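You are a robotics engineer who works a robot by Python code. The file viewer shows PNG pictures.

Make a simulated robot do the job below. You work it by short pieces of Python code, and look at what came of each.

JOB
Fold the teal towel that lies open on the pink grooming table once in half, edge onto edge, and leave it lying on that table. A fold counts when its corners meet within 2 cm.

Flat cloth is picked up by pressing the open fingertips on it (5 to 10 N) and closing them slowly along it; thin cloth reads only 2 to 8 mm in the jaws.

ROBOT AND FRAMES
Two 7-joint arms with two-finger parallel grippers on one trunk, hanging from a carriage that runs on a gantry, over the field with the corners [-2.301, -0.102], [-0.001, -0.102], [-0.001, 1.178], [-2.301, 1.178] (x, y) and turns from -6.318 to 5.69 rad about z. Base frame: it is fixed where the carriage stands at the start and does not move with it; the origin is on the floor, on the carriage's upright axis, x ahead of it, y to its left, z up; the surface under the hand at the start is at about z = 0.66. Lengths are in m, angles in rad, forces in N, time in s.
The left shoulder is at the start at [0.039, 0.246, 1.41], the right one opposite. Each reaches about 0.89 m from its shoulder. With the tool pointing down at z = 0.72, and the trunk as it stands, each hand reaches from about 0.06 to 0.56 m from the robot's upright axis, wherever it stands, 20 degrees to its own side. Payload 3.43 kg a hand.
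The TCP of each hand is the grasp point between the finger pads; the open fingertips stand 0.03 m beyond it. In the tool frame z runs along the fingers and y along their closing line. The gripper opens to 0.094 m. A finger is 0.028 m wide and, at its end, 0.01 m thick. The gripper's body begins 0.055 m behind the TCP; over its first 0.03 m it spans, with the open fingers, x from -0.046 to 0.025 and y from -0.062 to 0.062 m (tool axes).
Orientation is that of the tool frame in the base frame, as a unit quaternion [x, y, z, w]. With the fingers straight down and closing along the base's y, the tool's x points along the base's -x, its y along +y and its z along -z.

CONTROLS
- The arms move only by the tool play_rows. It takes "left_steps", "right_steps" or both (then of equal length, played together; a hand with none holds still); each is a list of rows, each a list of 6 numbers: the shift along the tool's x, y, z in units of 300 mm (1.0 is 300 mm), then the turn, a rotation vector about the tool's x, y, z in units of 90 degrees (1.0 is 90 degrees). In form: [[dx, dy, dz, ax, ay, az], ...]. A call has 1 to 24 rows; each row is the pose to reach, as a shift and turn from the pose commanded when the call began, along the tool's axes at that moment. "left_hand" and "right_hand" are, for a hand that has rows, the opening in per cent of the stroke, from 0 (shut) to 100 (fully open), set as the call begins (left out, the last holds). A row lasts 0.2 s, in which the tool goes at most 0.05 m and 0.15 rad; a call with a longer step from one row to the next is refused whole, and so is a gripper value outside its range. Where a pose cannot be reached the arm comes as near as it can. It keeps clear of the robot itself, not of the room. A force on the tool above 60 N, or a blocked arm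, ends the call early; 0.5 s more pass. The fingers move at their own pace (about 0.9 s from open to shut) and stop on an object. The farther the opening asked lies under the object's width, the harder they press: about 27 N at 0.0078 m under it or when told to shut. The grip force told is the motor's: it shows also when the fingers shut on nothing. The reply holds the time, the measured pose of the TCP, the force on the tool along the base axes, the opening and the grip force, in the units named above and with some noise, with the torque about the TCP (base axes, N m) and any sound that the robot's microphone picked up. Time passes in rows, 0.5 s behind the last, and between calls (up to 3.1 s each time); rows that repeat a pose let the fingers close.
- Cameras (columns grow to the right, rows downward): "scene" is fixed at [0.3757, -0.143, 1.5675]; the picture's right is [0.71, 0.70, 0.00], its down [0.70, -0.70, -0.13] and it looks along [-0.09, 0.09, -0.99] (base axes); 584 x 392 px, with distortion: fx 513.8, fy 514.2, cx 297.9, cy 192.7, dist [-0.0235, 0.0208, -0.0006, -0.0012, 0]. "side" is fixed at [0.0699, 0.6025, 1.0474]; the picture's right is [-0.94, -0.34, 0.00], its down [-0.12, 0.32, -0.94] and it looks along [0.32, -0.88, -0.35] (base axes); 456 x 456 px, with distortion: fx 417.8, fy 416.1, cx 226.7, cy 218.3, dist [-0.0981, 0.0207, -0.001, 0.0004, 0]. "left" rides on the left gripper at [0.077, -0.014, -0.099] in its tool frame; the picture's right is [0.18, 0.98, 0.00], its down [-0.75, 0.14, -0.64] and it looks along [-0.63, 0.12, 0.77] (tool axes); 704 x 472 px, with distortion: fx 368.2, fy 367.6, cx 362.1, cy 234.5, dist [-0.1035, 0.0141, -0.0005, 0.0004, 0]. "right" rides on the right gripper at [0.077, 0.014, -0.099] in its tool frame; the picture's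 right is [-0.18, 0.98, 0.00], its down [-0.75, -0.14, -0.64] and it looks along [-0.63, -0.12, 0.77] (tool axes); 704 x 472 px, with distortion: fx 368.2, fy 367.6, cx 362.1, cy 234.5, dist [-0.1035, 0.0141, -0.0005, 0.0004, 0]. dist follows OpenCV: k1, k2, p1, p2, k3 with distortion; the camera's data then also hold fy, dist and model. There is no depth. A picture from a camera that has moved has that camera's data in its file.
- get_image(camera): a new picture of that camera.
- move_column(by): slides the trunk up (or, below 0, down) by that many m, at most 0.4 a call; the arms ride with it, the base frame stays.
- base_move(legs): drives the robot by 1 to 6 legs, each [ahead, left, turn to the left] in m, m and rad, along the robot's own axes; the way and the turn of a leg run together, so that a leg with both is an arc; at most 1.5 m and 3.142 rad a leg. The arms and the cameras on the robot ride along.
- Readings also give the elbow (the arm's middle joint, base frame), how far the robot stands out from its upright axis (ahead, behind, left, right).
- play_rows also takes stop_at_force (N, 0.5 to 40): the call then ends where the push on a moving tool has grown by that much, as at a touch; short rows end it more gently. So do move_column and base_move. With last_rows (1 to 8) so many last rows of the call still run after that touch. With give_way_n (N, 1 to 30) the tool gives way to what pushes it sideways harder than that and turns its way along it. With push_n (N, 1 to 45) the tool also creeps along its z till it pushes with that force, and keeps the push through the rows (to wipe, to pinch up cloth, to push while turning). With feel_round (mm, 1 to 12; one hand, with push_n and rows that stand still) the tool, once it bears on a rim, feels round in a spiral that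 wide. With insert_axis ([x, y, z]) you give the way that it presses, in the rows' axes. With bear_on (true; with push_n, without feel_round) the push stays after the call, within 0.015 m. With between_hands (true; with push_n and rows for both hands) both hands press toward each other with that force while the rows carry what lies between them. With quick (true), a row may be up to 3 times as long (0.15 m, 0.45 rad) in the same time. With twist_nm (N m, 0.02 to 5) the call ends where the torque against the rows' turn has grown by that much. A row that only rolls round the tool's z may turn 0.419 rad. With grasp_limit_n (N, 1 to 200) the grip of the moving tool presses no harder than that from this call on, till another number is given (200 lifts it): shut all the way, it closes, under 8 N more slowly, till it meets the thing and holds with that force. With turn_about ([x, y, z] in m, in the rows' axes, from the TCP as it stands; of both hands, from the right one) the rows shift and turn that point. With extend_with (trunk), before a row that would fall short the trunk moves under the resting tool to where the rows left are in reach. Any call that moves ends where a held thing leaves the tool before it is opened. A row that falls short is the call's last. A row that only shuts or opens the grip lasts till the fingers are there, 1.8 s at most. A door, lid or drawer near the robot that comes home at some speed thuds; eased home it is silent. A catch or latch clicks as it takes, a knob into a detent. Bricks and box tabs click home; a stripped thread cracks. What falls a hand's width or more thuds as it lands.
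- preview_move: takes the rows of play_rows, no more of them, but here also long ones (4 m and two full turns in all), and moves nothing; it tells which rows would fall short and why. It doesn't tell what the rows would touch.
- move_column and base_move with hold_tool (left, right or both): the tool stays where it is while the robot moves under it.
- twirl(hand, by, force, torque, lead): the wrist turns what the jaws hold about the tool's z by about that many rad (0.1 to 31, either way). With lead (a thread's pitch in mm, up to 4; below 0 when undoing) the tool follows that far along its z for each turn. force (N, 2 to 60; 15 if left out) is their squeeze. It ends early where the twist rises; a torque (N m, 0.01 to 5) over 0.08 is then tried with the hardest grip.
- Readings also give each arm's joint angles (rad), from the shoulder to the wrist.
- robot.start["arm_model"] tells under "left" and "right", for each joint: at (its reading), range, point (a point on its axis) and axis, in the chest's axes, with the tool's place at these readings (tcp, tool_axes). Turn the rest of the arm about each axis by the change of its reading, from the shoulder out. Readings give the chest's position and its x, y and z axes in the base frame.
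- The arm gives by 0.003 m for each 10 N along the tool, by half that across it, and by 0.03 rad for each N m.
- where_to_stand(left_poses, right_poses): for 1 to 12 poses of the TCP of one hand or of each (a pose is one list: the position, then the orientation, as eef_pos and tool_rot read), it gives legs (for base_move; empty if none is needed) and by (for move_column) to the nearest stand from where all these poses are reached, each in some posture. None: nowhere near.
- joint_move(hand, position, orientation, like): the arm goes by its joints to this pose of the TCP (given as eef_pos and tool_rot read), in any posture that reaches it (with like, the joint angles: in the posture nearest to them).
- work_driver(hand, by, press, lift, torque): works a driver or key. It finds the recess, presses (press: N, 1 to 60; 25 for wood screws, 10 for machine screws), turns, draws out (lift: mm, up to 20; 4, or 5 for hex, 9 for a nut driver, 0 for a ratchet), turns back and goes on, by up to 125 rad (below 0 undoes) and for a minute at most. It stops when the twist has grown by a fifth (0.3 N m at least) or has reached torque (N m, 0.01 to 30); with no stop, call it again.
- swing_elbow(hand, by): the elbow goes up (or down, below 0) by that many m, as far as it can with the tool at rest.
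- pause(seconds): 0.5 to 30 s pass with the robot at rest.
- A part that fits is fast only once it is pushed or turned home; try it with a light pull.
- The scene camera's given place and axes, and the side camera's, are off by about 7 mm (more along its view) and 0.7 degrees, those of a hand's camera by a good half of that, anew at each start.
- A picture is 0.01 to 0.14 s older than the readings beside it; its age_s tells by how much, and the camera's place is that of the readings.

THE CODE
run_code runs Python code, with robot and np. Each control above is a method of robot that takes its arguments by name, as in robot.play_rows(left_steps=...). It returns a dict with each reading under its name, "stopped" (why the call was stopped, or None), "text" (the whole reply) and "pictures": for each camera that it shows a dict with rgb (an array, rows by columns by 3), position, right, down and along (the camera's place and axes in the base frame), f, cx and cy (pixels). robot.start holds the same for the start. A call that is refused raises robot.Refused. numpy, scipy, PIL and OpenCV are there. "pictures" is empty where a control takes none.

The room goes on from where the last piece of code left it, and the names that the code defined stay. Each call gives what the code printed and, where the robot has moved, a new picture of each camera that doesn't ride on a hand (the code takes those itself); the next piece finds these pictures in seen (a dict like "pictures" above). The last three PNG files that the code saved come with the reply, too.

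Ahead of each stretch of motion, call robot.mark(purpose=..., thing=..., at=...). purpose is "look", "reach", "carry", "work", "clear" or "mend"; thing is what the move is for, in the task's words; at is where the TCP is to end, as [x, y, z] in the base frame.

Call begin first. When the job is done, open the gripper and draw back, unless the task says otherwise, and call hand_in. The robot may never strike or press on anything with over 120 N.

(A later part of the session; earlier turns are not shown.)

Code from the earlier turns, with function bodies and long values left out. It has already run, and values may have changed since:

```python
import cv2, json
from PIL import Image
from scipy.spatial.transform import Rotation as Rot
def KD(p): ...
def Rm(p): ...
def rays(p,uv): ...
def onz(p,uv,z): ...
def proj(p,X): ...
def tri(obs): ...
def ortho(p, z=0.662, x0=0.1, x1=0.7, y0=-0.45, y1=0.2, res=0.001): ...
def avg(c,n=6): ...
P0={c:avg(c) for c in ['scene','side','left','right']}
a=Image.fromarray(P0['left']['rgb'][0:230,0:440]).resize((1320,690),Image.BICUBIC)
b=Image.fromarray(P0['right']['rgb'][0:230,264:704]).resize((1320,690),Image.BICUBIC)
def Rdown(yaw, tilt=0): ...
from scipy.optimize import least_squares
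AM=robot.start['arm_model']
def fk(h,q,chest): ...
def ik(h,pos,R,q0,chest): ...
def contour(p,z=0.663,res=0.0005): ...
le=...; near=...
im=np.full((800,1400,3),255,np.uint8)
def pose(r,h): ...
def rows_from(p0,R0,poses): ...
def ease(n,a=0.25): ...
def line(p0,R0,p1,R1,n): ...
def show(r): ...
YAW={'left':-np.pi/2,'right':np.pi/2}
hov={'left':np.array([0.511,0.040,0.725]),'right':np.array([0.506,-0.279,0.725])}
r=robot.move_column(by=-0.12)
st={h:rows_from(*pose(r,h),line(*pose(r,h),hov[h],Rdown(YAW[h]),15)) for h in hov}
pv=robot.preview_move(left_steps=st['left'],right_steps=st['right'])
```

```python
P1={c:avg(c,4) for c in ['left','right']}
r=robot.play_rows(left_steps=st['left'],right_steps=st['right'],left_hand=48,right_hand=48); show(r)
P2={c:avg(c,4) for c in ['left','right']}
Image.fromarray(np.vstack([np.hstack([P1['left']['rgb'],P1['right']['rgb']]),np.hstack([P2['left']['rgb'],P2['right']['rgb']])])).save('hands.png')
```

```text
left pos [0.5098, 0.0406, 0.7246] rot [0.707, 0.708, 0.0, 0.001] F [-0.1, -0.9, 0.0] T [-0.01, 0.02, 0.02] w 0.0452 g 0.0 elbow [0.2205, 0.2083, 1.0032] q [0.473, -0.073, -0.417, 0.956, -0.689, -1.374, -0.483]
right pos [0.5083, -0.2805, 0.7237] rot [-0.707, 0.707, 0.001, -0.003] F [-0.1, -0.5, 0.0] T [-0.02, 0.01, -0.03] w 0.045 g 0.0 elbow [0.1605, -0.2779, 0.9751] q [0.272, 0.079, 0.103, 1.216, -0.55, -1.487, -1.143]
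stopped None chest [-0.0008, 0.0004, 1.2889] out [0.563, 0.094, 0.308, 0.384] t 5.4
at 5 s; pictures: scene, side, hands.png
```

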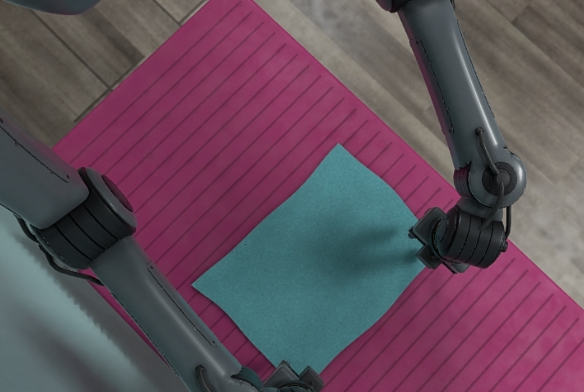

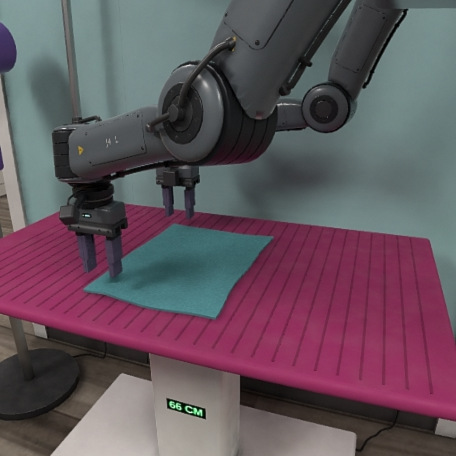

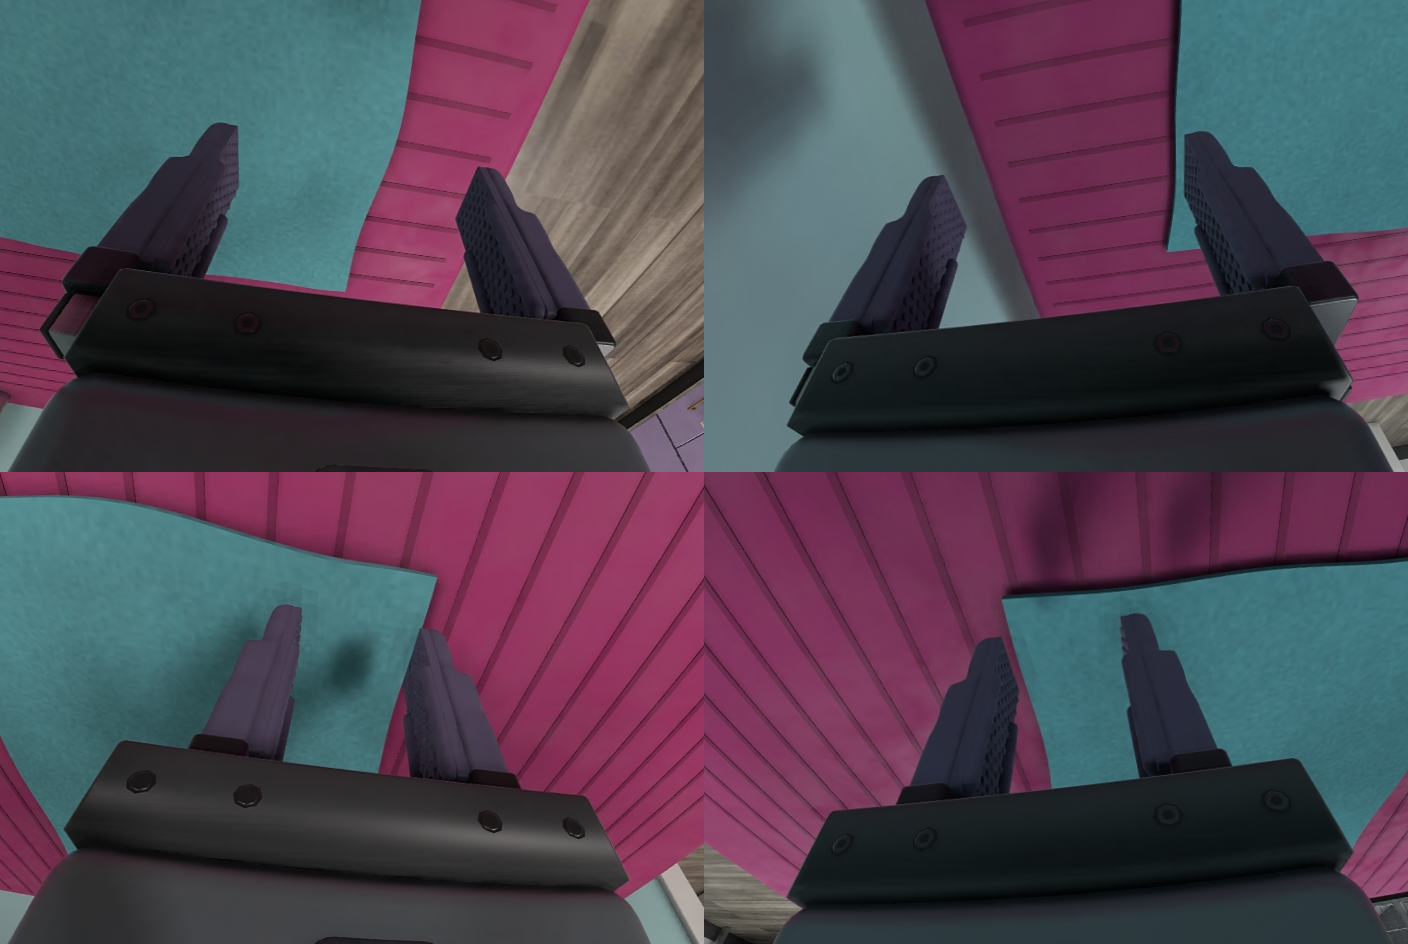

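```python
r2=r
for h,uvs in(('left',[(349,207),(346,291),(436.5,577.5-472)]),('right',[(440,175),(1168-704,251),(1003-704,600-472)])):
    Ps=[P0[h],P1[h],P2[h]]
    print(h,tri(list(zip(Ps,uvs))))
    for z in (0.660,0.664): print(z,[onz(p,[u],z)[0].round(4) for p,u in zip(Ps,uvs)])
    p,R=pose(r,h); w=r[h+'_width']
    tips=[p+R.apply([sx*0.014,sy*w/2,0.03]) for sx in(1,-1) for sy in(1,-1)]
    print(proj(P2[h],tips).round(1))
ims=[]
for h in('left','right'):
    im=cv2.resize(P2[h]['rgb'][60:300,220:500],None,fx=3,fy=3,interpolation=cv2.INTER_CUBIC)
    p,R=pose(r,h); w=r[h+'_width']
    for u in proj(P2[h],[p+R.apply([sx*0.014,sy*w/2,0.03]) for sx in(1,-1) for sy in(1,-1)]):
        cv2.circle(im,(int((u[0]-220+.5)*3),int((u[1]-60+.5)*3)),3,(255,255,0),-1)
    ims.append(im)
Image.fromarray(np.hstack(ims)).save('tips.png')
```

```text
left (array([0.54194512, 0.06317573, 0.66140809]), [array([ 0.9, -1.1]), array([ 0.5, -0. ]), array([1.8, 3.3])])
0.66 [array([0.5444, 0.0626, 0.66  ]), array([0.5436, 0.063 , 0.66  ]), array([0.5411, 0.0641, 0.66  ])]
0.664 [array([0.5416, 0.0623, 0.664 ]), array([0.5391, 0.0624, 0.664 ]), array([0.54  , 0.0654, 0.664 ])]
[[422.6 156.1]
 [308.1 136.6]
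 [404.6 212.1]
 [301.9 196.5]]
right (array([ 0.53094091, -0.29767858,  0.66956685]), [array([-0.3, -2.2]), array([1.3, 2.1]), array([-2. , -1.4])])
0.66 [array([ 0.5396, -0.2963,  0.66  ]), array([ 0.5378, -0.2968,  0.66  ]), array([ 0.5327, -0.2931,  0.66  ])]
0.664 [array([ 0.5371, -0.2968,  0.664 ]), array([ 0.5339, -0.2976,  0.664 ]), array([ 0.5317, -0.2947,  0.664 ])]
[[405.5 138.8]
 [291.7 158.4]
 [412.9 198.7]
 [310.8 214.2]]
at 5 s; pictures: tips.png
```

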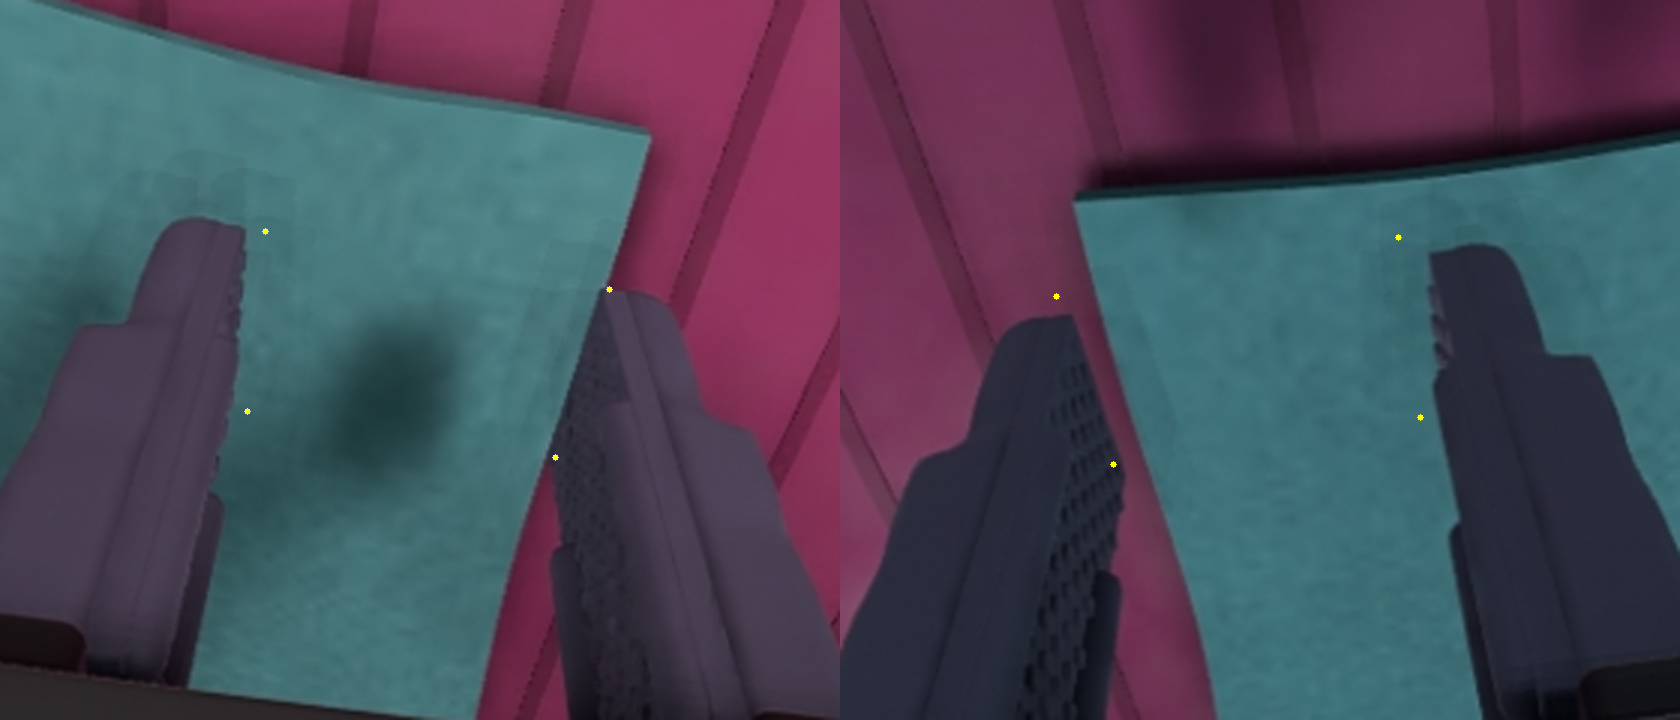

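```python
G={'left':np.array([0.5115,0.045,0.6965]),'right':np.array([0.5045,-0.2775,0.6965])}
robot.mark(purpose='reach',thing='teal towel, far corners',at=[0.5115,0.045,0.692])
st={h:rows_from(*pose(r,h),line(*pose(r,h),G[h],Rdown(YAW[h]),4)) for h in G}
r=robot.play_rows(left_steps=st['left'],right_steps=st['right']); show(r)
Z=[[0.]*6]
r=robot.play_rows(left_steps=Z*4,right_steps=Z*4,push_n=7); show(r); print(r['text'])
def hands(name,n=2):
    p={c:avg(c,n) for c in ['left','right']}
    Image.fromarray(np.hstack([p['left']['rgb'],p['right']['rgb']])).save(name); return p
P3=hands('hands.png')
```

```text
left pos [0.5123, 0.0452, 0.6963] rot [0.706, 0.708, 0.0, 0.001] F [0.6, 0.9, -0.8] T [0.03, 0.04, 0.01] w 0.0452 g 0.1 elbow [0.2286, 0.2095, 1.0101] q [0.51, -0.063, -0.48, 0.834, -0.621, -1.262, -0.517]
right pos [0.5037, -0.2778, 0.6964] rot [0.708, -0.706, -0.001, -0.001] F [0.8, 0.8, -0.1] T [-0.03, 0.02, -0.01] w 0.045 g 0.1 elbow [0.1607, -0.2836, 0.9763] q [0.274, 0.103, 0.052, 1.134, -0.518, -1.391, -1.138]
stopped None chest [-0.0007, 0.0004, 1.2889] out [0.566, 0.094, 0.308, 0.382] t 6.6
left pos [0.5133, 0.0439, 0.6932] rot [0.706, 0.708, 0.0, 0.0] F [-1.0, 1.0, 8.7] T [0.02, 0.06, 0.02] w 0.0452 g 0.3 elbow [0.2299, 0.2077, 1.0088] q [0.517, -0.066, -0.487, 0.813, -0.611, -1.25, -0.522]
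right pos [0.5052, -0.277, 0.6939] rot [0.708, -0.706, -0.001, -0.001] F [-2.0, -0.3, 7.3] T [0.05, 0.17, -0.01] w 0.0451 g 0.6 elbow [0.1611, -0.2837, 0.9768] q [0.281, 0.106, 0.047, 1.119, -0.515, -1.381, -1.14]
stopped None chest [-0.0004, 0.0004, 1.2891] out [0.567, 0.094, 0.308, 0.382] t 7.5
time_s: 7.5
left_eef_pos: [0.5133, 0.0439, 0.6932]
left_tool_rot: [0.706, 0.708, 0.0, 0.0]
left_force: [-1.0, 1.0, 8.7]
left_mean force: [-1.11, 1.04, 5.1]
left_wrist_torque: [0.02, 0.06, 0.02]
left_width: 0.0452
left_grip_force: 0.3
left_joint angles: [0.517, -0.066, -0.487, 0.813, -0.611, -1.25, -0.522]
left_elbow: [0.2299, 0.2077, 1.0088]
right_eef_pos: [0.5052, -0.277, 0.6939]
right_tool_rot: [0.708, -0.706, -0.001, -0.001]
right_force: [-2.0, -0.3, 7.3]
right_mean force: [-1.06, 0.27, 4.46]
right_wrist_torque: [0.05, 0.17, -0.01]
right_width: 0.0451
right_grip_force: 0.6
right_joint angles: [0.281, 0.106, 0.047, 1.119, -0.515, -1.381, -1.14]
right_elbow: [0.1611, -0.2837, 0.9768]
left joints allow a turn about the tool's z of: [4.189, -1.745]
right joints allow a turn about the tool's z of: [3.84, -4.014]
trunk travel left (down, up): [-0.443, 0.338]
robot x, y, heading: [-0.0004, 0.0019, -0.001]
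stands out: [0.567, 0.094, 0.308, 0.382]
chest position: [-0.0004, 0.0004, 1.2891]
chest axes: [[1.0, 0.0, 0.0002], [0.0, 1.0, 0.0001], [-0.0002, -0.0001, 1.0]]
at 8 s; pictures: scene, side, hands.png
```

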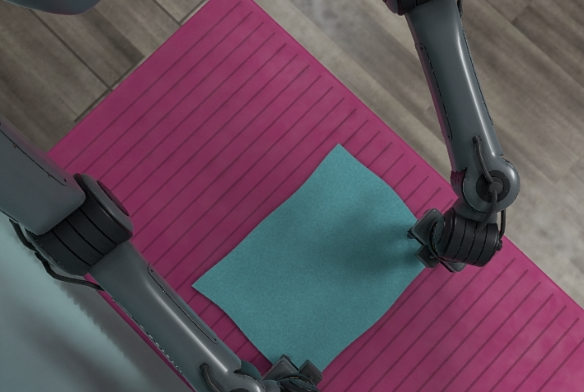

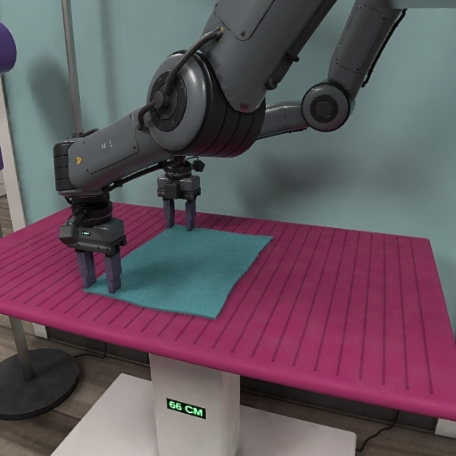

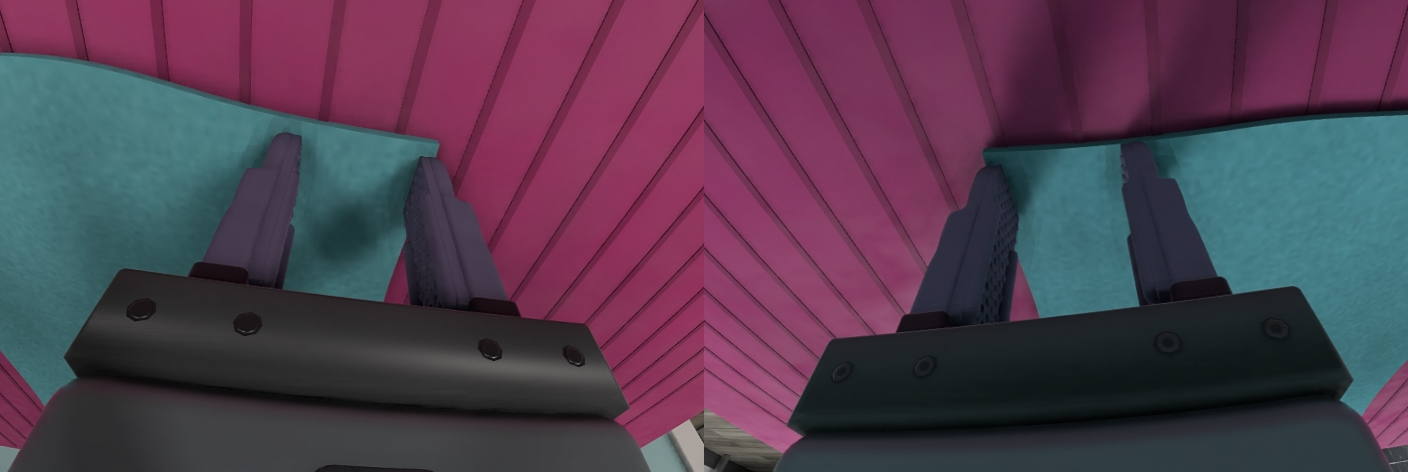

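```python
robot.mark(purpose='work',thing='teal towel, pinch up the far corners',at=[0.513,0.044,0.693])
r=robot.play_rows(left_steps=Z*6,right_steps=Z*6,push_n=7,left_hand=0,right_hand=0,grasp_limit_n=20); show(r)
P4=hands('hands.png')
```

```text
left pos [0.5152, 0.0431, 0.6942] rot [0.708, 0.707, -0.001, 0.0] F [-1.0, -1.4, 6.9] T [-0.02, -0.01, -0.02] w 0.0138 g 14.3 elbow [0.2312, 0.2079, 1.0102] q [0.522, -0.068, -0.487, 0.808, -0.614, -1.25, -0.524]
right pos [0.5056, -0.2765, 0.6941] rot [0.708, -0.707, 0.004, -0.006] F [0.0, 0.3, 6.4] T [0.04, -0.02, 0.02] w 0.0034 g 16.1 elbow [0.1582, -0.2815, 0.9736] q [0.271, 0.108, 0.04, 1.134, -0.515, -1.368, -1.134]
stopped None chest [-0.0, -0.0, 1.2889] out [0.568, 0.094, 0.308, 0.382] t 11.1
at 11 s; pictures: scene, side, hands.png
```

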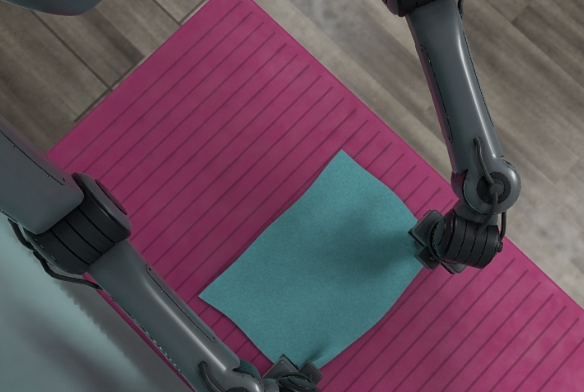

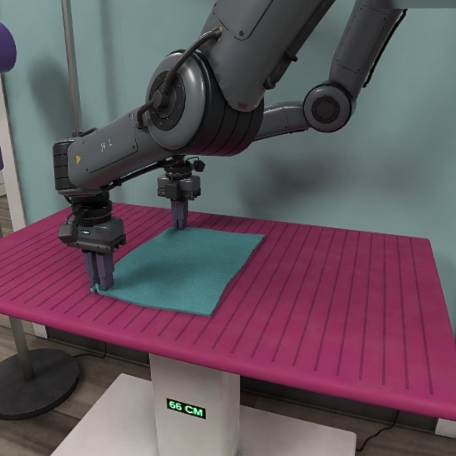

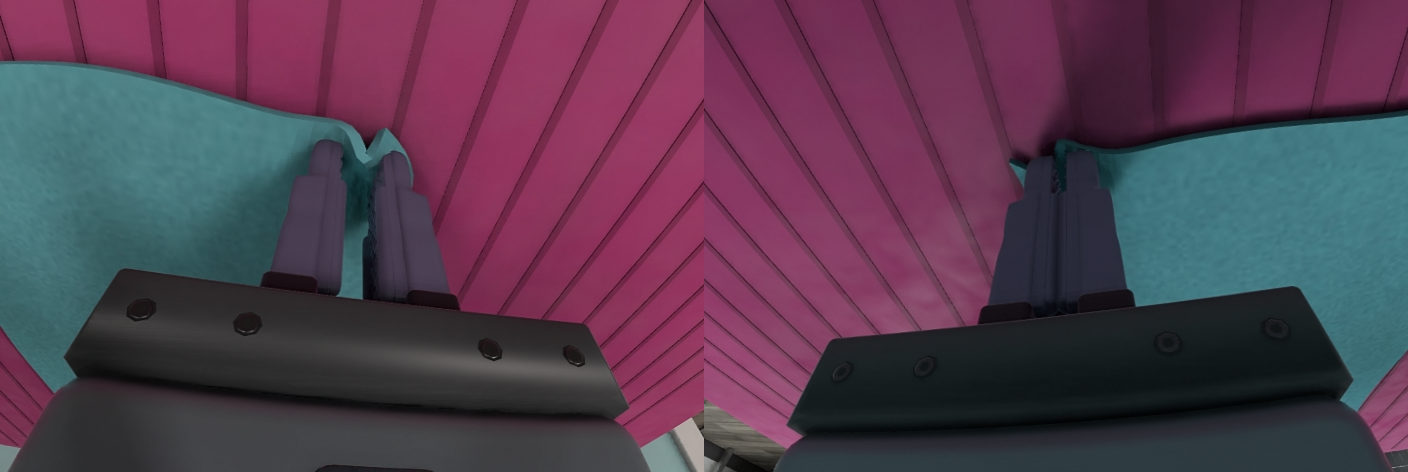

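```python
q=robot.get_image(camera='left'); print(q.keys()); print(q['text'])
P4={c:avg(c,4) for c in ['left','right','scene','side']}
def zoomhands(p,name,box=(80,280,260,460),s=4):
    Image.fromarray(np.hstack([cv2.resize(p[h]['rgb'][box[0]:box[1],box[2]:box[3]],None,fx=s,fy=s,interpolation=cv2.INTER_CUBIC) for h in('left','right')])).save(name)
zoomhands(P4,'tips.png')
Image.fromarray(np.hstack([ortho(P4[c],0.664) for c in('scene','side')])).save('ortho.png')
Image.fromarray(P4['side']['rgb'][190:330,60:290]).resize((1380,840),Image.BICUBIC).save('zoomside.png')
```

```text
dict_keys(['stopped', 'text', 'taken', 'pictures'])
taken
at 11 s; pictures: tips.png, ortho.png, zoomside.png
```

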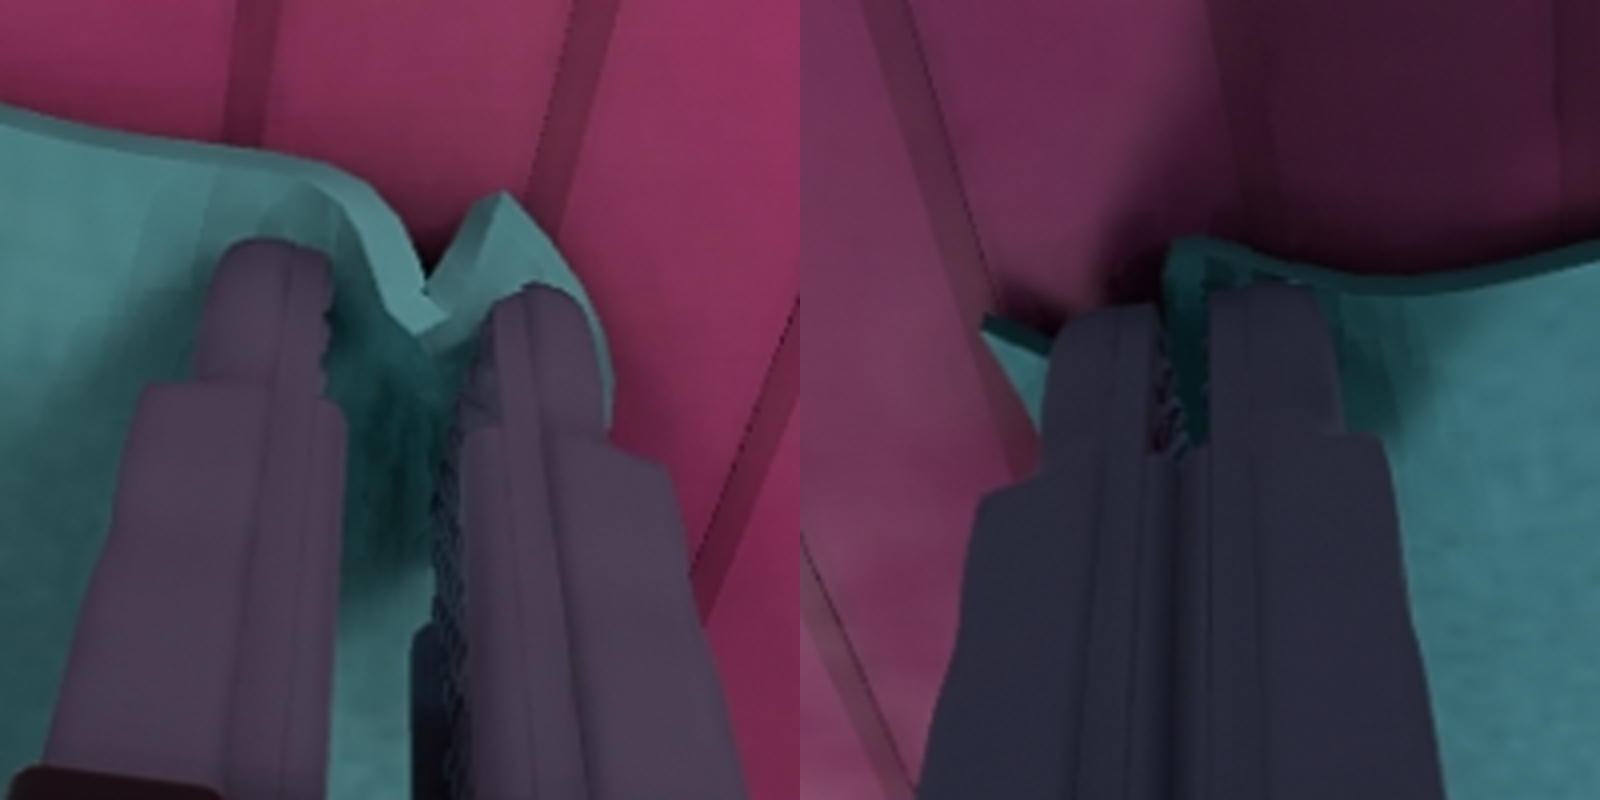

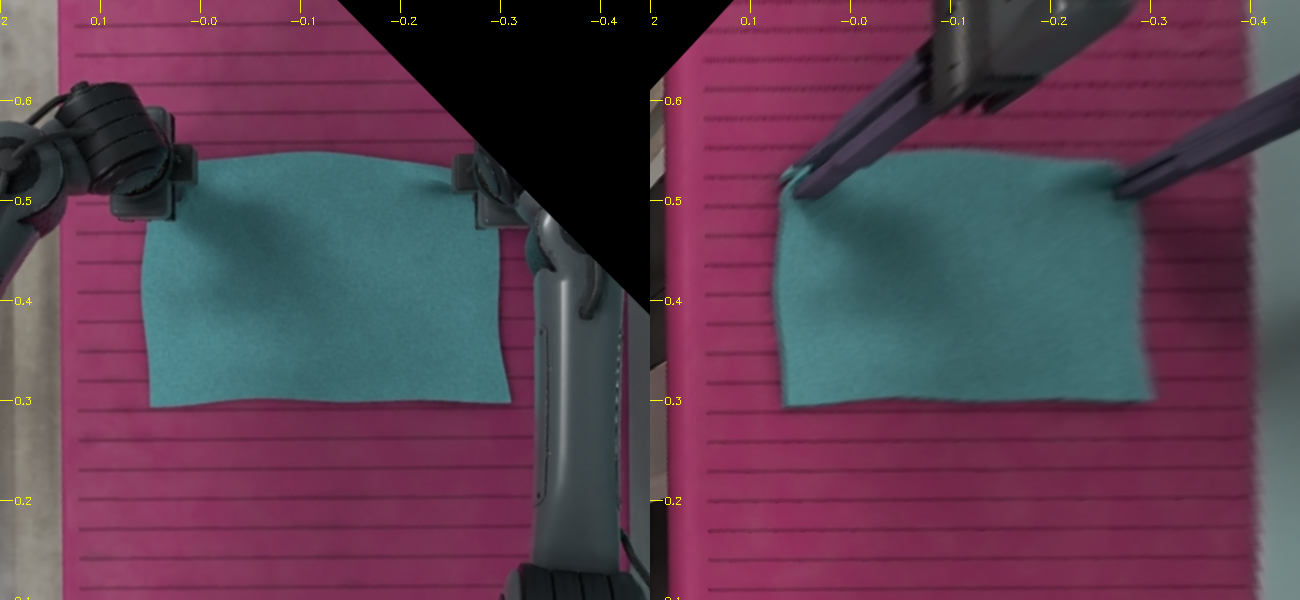

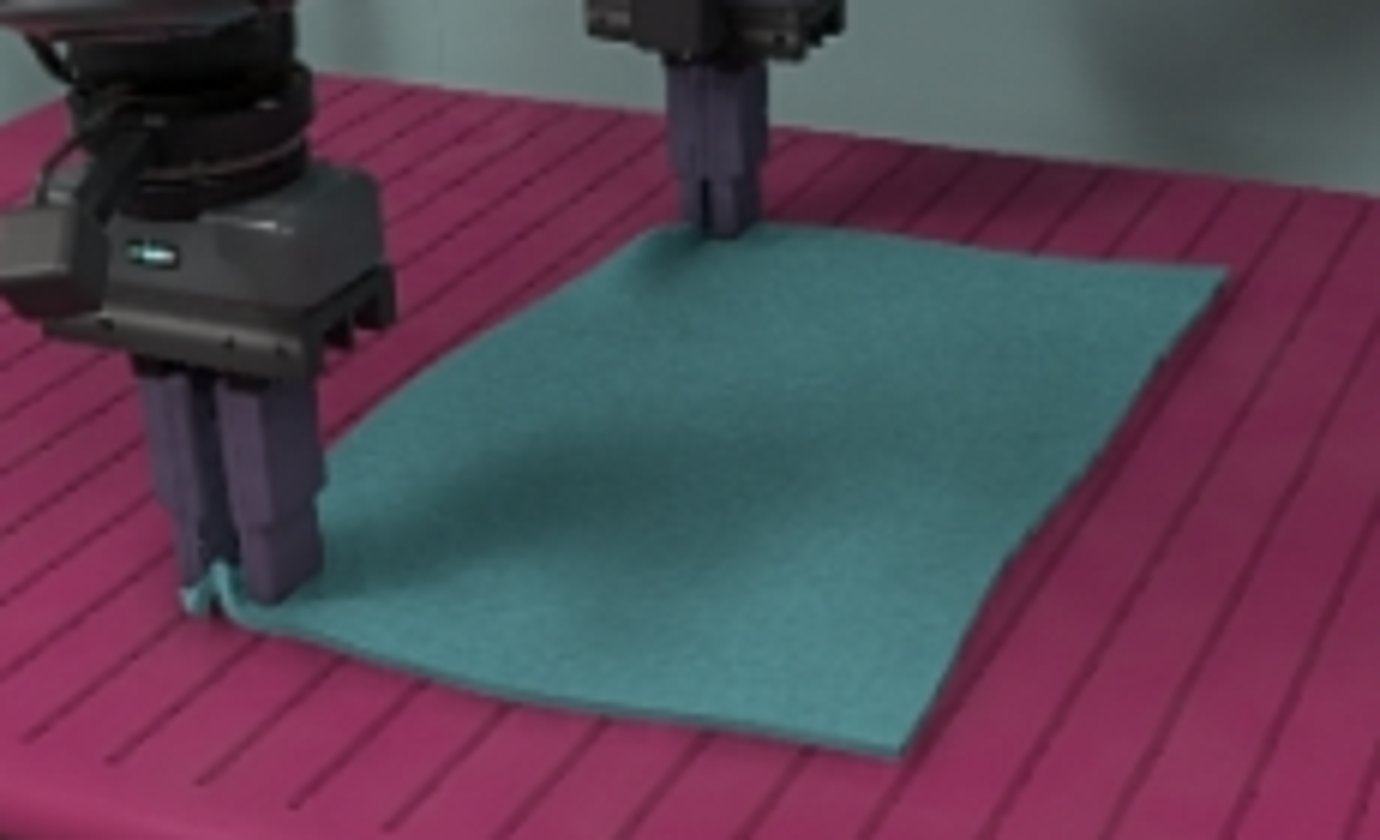

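```python
r=robot.play_rows(left_steps=Z*3,right_steps=Z*3,push_n=5,left_hand=0,right_hand=0,grasp_limit_n=200); show(r)
P5={c:avg(c,3) for c in ['left','right']}
zoomhands(P5,'tips.png')
```

```text
left pos [0.5147, 0.0434, 0.6945] rot [0.709, 0.705, -0.001, 0.0] F [0.1, -2.3, 3.3] T [-0.06, -0.03, -0.01] w 0.0117 g 26.7 elbow [0.2312, 0.2079, 1.0102] q [0.522, -0.068, -0.485, 0.81, -0.616, -1.253, -0.524]
right pos [0.5058, -0.2774, 0.6945] rot [0.708, -0.706, 0.0, -0.006] F [0.6, 2.1, 4.0] T [0.09, -0.01, 0.04] w 0.0033 g 26.5 elbow [0.1612, -0.2836, 0.9729] q [0.278, 0.106, 0.047, 1.126, -0.518, -1.377, -1.138]
stopped None chest [-0.0001, 0.0001, 1.2889] out [0.568, 0.094, 0.308, 0.382] t 12.3
at 12 s; pictures: scene, side, tips.png
```

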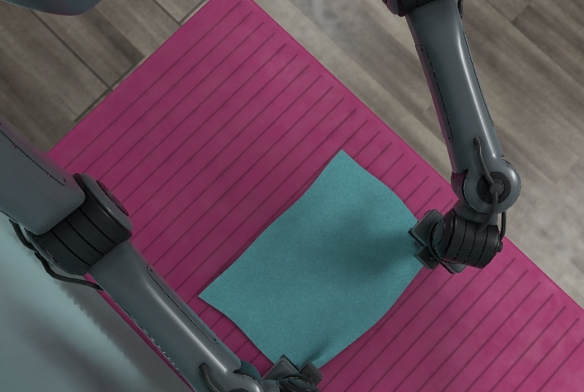

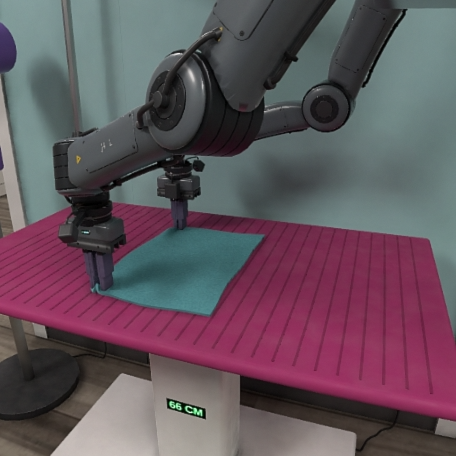

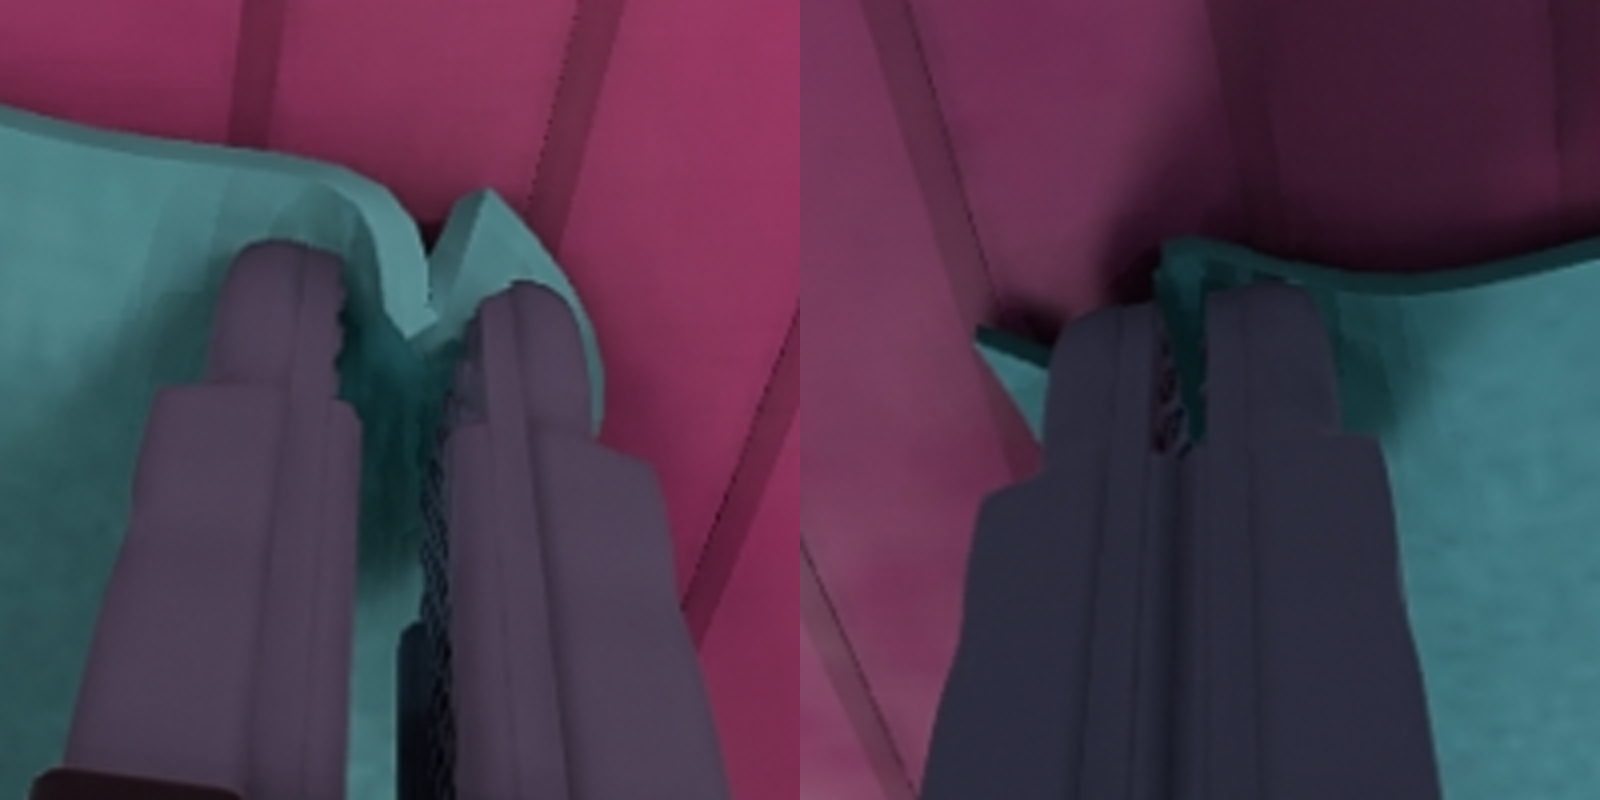

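```python
def tip(r,h):
    p,R=pose(r,h); return p+R.apply([0,0,0.03])
T0={h:tip(r,h) for h in G}
END={'left':np.array([0.342,0.043,0.680]),'right':np.array([0.349,-0.280,0.680])}
TILT=np.radians(40)
def arc(h,u):
    a=np.pi*u; s=(1-np.cos(a))/2; s=0.75*s+0.25*u
    t=T0[h]+(END[h]-T0[h])*s; t[2]+=0.062*np.sin(a)
    R=Rdown(YAW[h],TILT*u)
    return t-R.apply([0,0,0.03]),R
robot.mark(purpose='work',thing='teal towel, fold far edge onto near edge',at=arc('left',1)[0].round(3).tolist())
st={h:rows_from(*pose(r,h),[arc(h,0.27*s) for s in ease(7)]) for h in G}
full={h:rows_from(*pose(r,h),[arc(h,s) for s in ease(20)]) for h in G}
print(robot.preview_move(left_steps=full['left'],right_steps=full['right'])['text'])
r=robot.play_rows(left_steps=st['left'],right_steps=st['right']); show(r)
P6=hands('hands.png')
```

```text
every row is in reach
left pos [0.4733, 0.044, 0.7427] rot [0.702, 0.706, 0.066, 0.067] F [-0.7, -1.1, 0.0] T [-0.03, -0.02, -0.01] w 0.0116 g 27.0 elbow [0.1603, 0.2569, 0.9737] q [0.293, 0.08, -0.583, 1.354, -0.632, -1.361, -0.368]
right pos [0.4675, -0.2763, 0.7411] rot [-0.703, 0.705, -0.066, 0.062] F [-0.1, 1.9, -0.3] T [0.01, 0.01, 0.03] w 0.003 g 26.9 elbow [0.081, -0.2811, 0.9535] q [0.035, 0.093, 0.099, 1.552, -0.579, -1.386, -1.086]
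stopped None chest [-0.0006, 0.0003, 1.2889] out [0.511, 0.094, 0.331, 0.381] t 14.2
at 14 s; pictures: scene, side, hands.png
```

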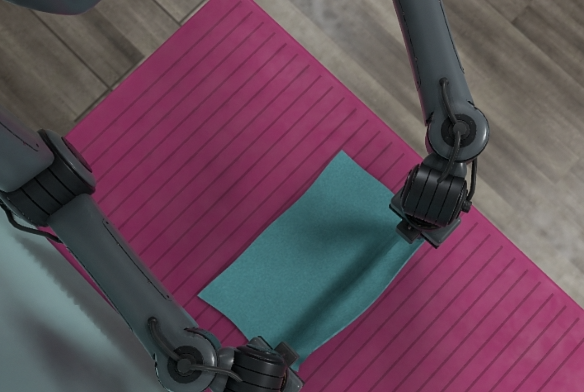

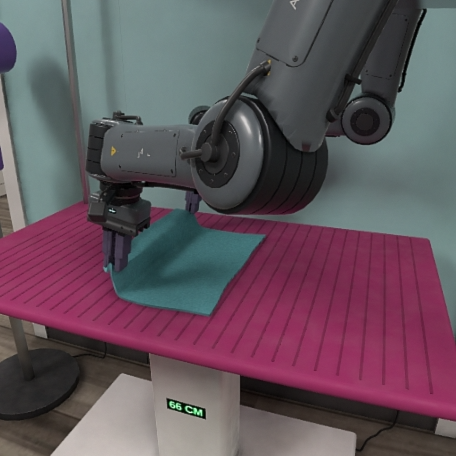

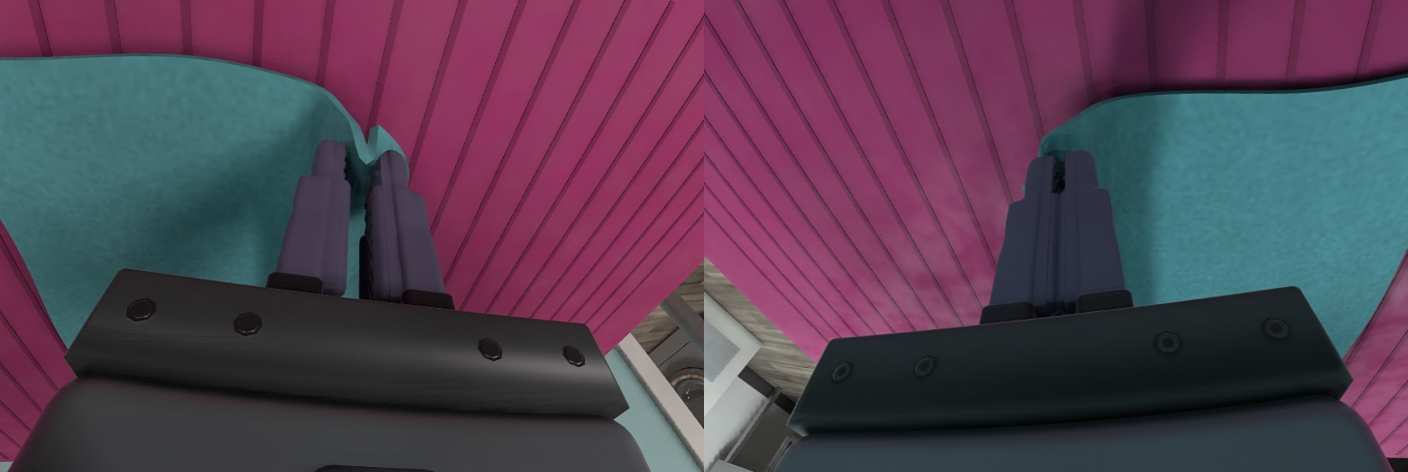

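```python
END['left'][1]=0.0395; END['right'][1]=-0.279
st={h:rows_from(*pose(r,h),[arc(h,0.27+(0.92-0.27)*s) for s in ease(13)]) for h in G}
r=robot.play_rows(left_steps=st['left'],right_steps=st['right']); show(r)
print({h:tip(r,h).round(4) for h in G})
P7={c:avg(c,3) for c in ['left','right','scene','side']}
Image.fromarray(np.hstack([P7['left']['rgb'],P7['right']['rgb']])).save('hands.png')
Image.fromarray(P7['side']['rgb'][190:330,80:310]).resize((1380,840),Image.BICUBIC).save('zoomside.png')
Image.fromarray(np.hstack([ortho(P7[c],0.664) for c in('scene','side')])).save('ortho.png')
```

```text
left pos [0.3304, 0.0405, 0.7174] rot [0.672, 0.669, 0.226, 0.222] F [0.6, 0.1, 0.4] T [0.0, -0.04, -0.02] w 0.0113 g 26.8 elbow [0.2504, 0.3522, 1.0457] q [0.75, 0.398, -2.053, 1.726, 0.328, -1.311, 0.12]
right pos [0.3356, -0.2794, 0.7167] rot [-0.67, 0.671, -0.225, 0.223] F [-0.5, 1.0, -0.3] T [0.02, 0.03, -0.02] w 0.003 g 26.9 elbow [-0.1042, -0.3584, 1.0018] q [-0.562, 0.351, -0.159, 1.894, 0.038, -0.663, -1.213]
stopped None chest [-0.0007, 0.0002, 1.2889] out [0.365, 0.178, 0.428, 0.428] t 17.0
{'left': array([0.3484, 0.0406, 0.6934]), 'right': array([ 0.3536, -0.2795,  0.6927])}
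at 18 s; pictures: scene, side, hands.png, zoomside.png, ortho.png
```

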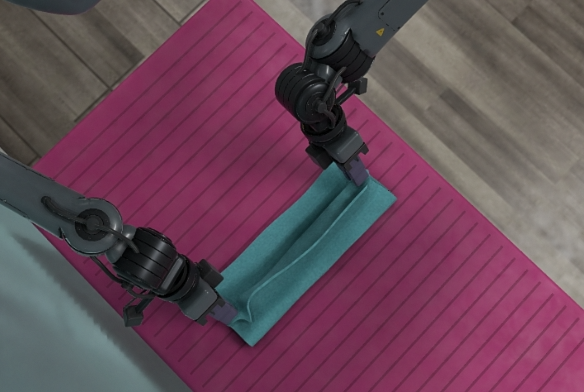

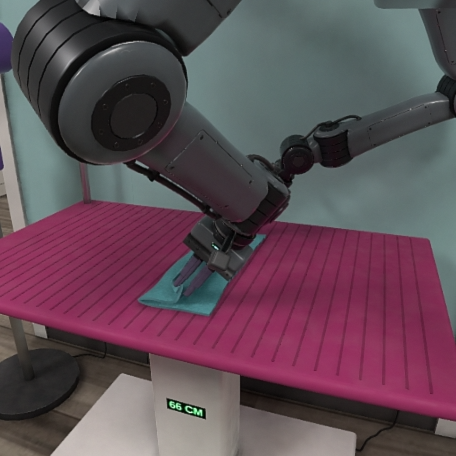

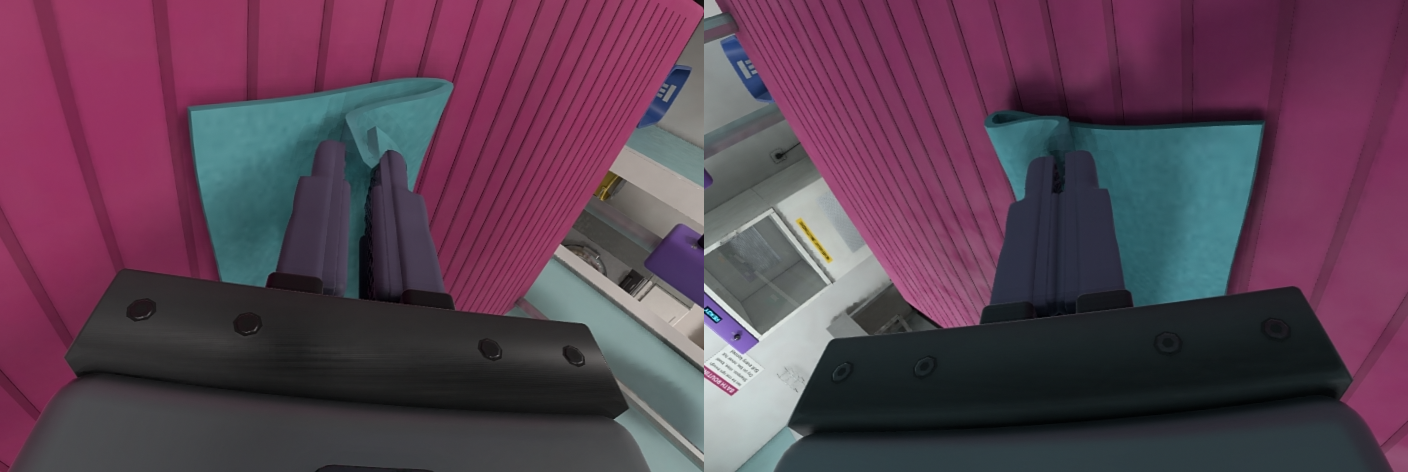

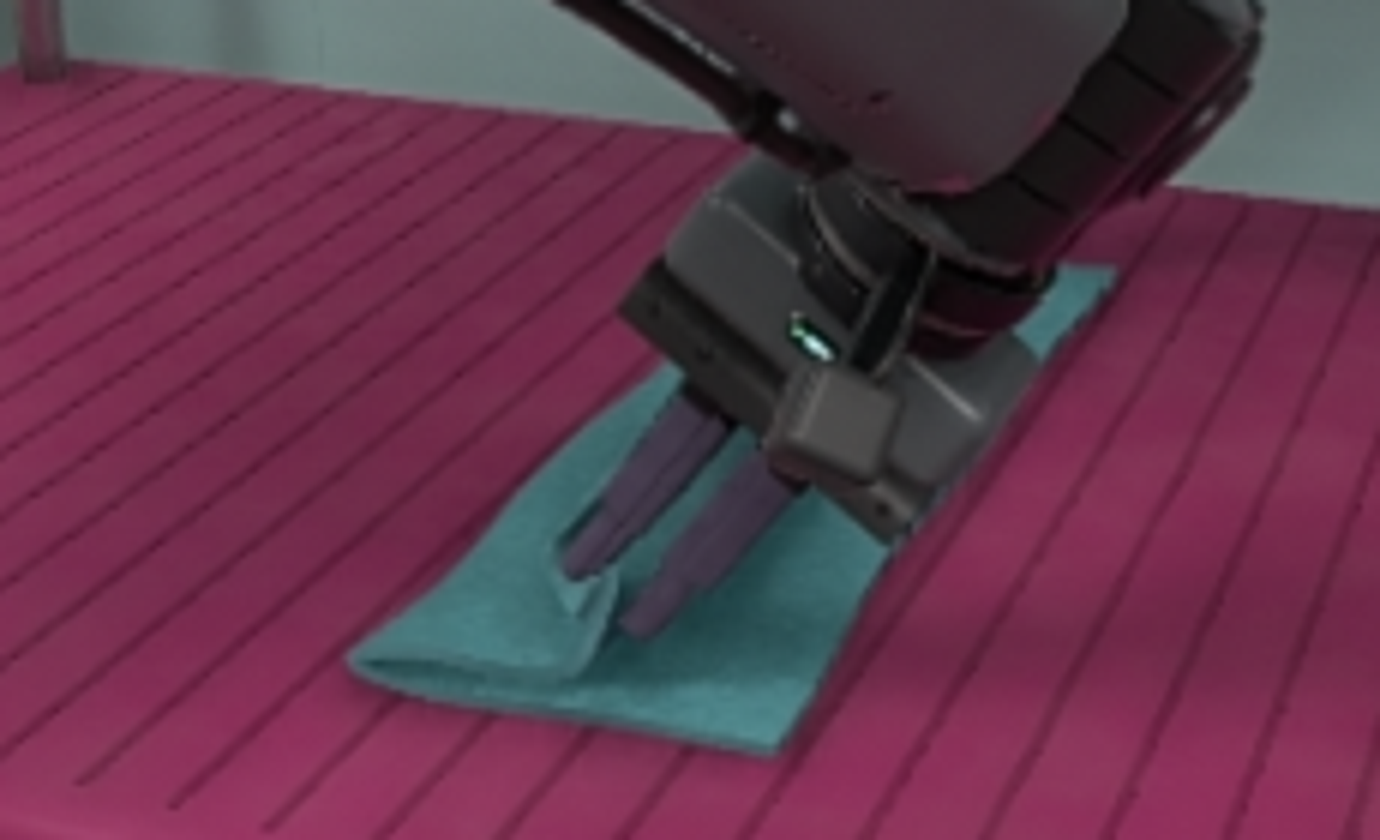

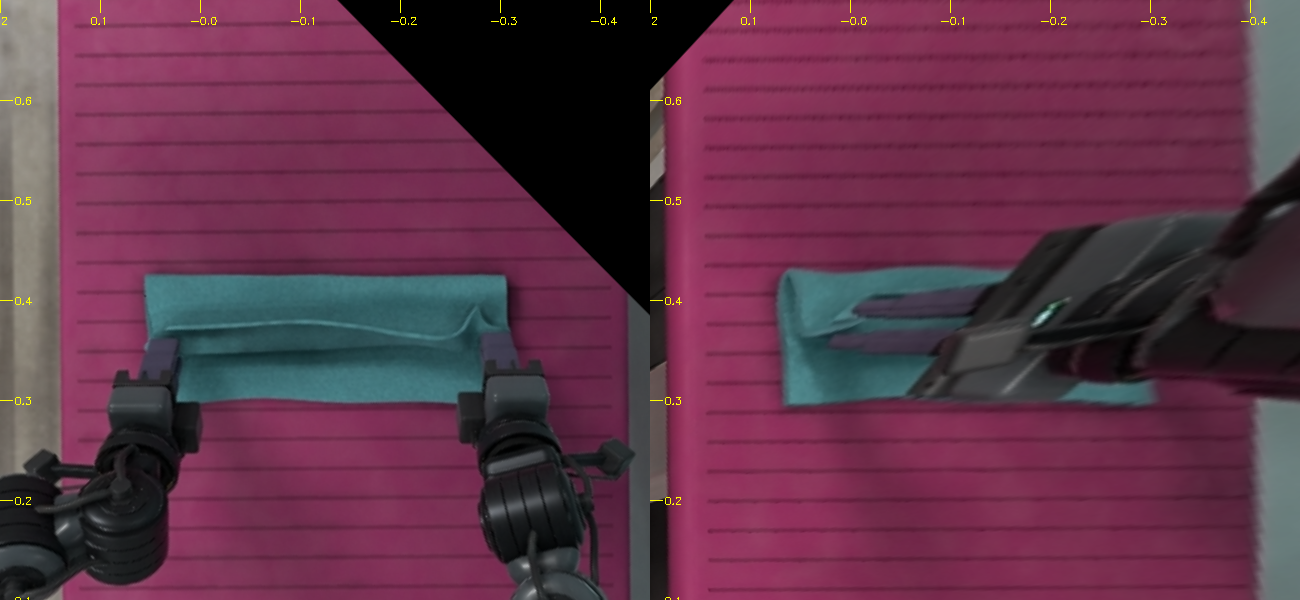

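```python
def ony(p,uv,y):
    d=rays(p,uv); o=np.array(p['position'])
    return o+d*((y-o[1])/d[:,1])[:,None]
print('wall foot',onz(P0['side'],[(50,335.5),(145,363),(250,392),(400,430)],0.0).round(3))
Image.fromarray(P0['side']['rgb'][300:456,0:456]).resize((1368,468),Image.BICUBIC).save('floor.png')
a=cv2.resize(P7['left']['rgb'][60:220,170:470],None,fx=5,fy=5,interpolation=cv2.INTER_CUBIC)
b=cv2.resize(P7['right']['rgb'][70:230,270:570],None,fx=5,fy=5,interpolation=cv2.INTER_CUBIC)
b=np.clip(b*1.6,0,255).astype(np.uint8)
Image.fromarray(np.vstack([a,b])).save('tips.png')
Image.fromarray(P7['scene']['rgb'][140:360,190:420]).resize((1150,1100),Image.BICUBIC).save('zoomscene.png')
print('near corners',onz(P7['left'],[(189,109)],0.664),onz(P7['right'],[(559,125)],0.664))
```

```text
wall foot [[ 1.247 -0.486  0.   ]
 [ 0.788 -0.481  0.   ]
 [ 0.373 -0.472  0.   ]
 [-0.117 -0.461  0.   ]]
near corners [[0.29183076 0.06472587 0.664     ]] [[ 0.28721107 -0.29890262  0.664     ]]
at 18 s; pictures: floor.png, tips.png, zoomscene.png
```

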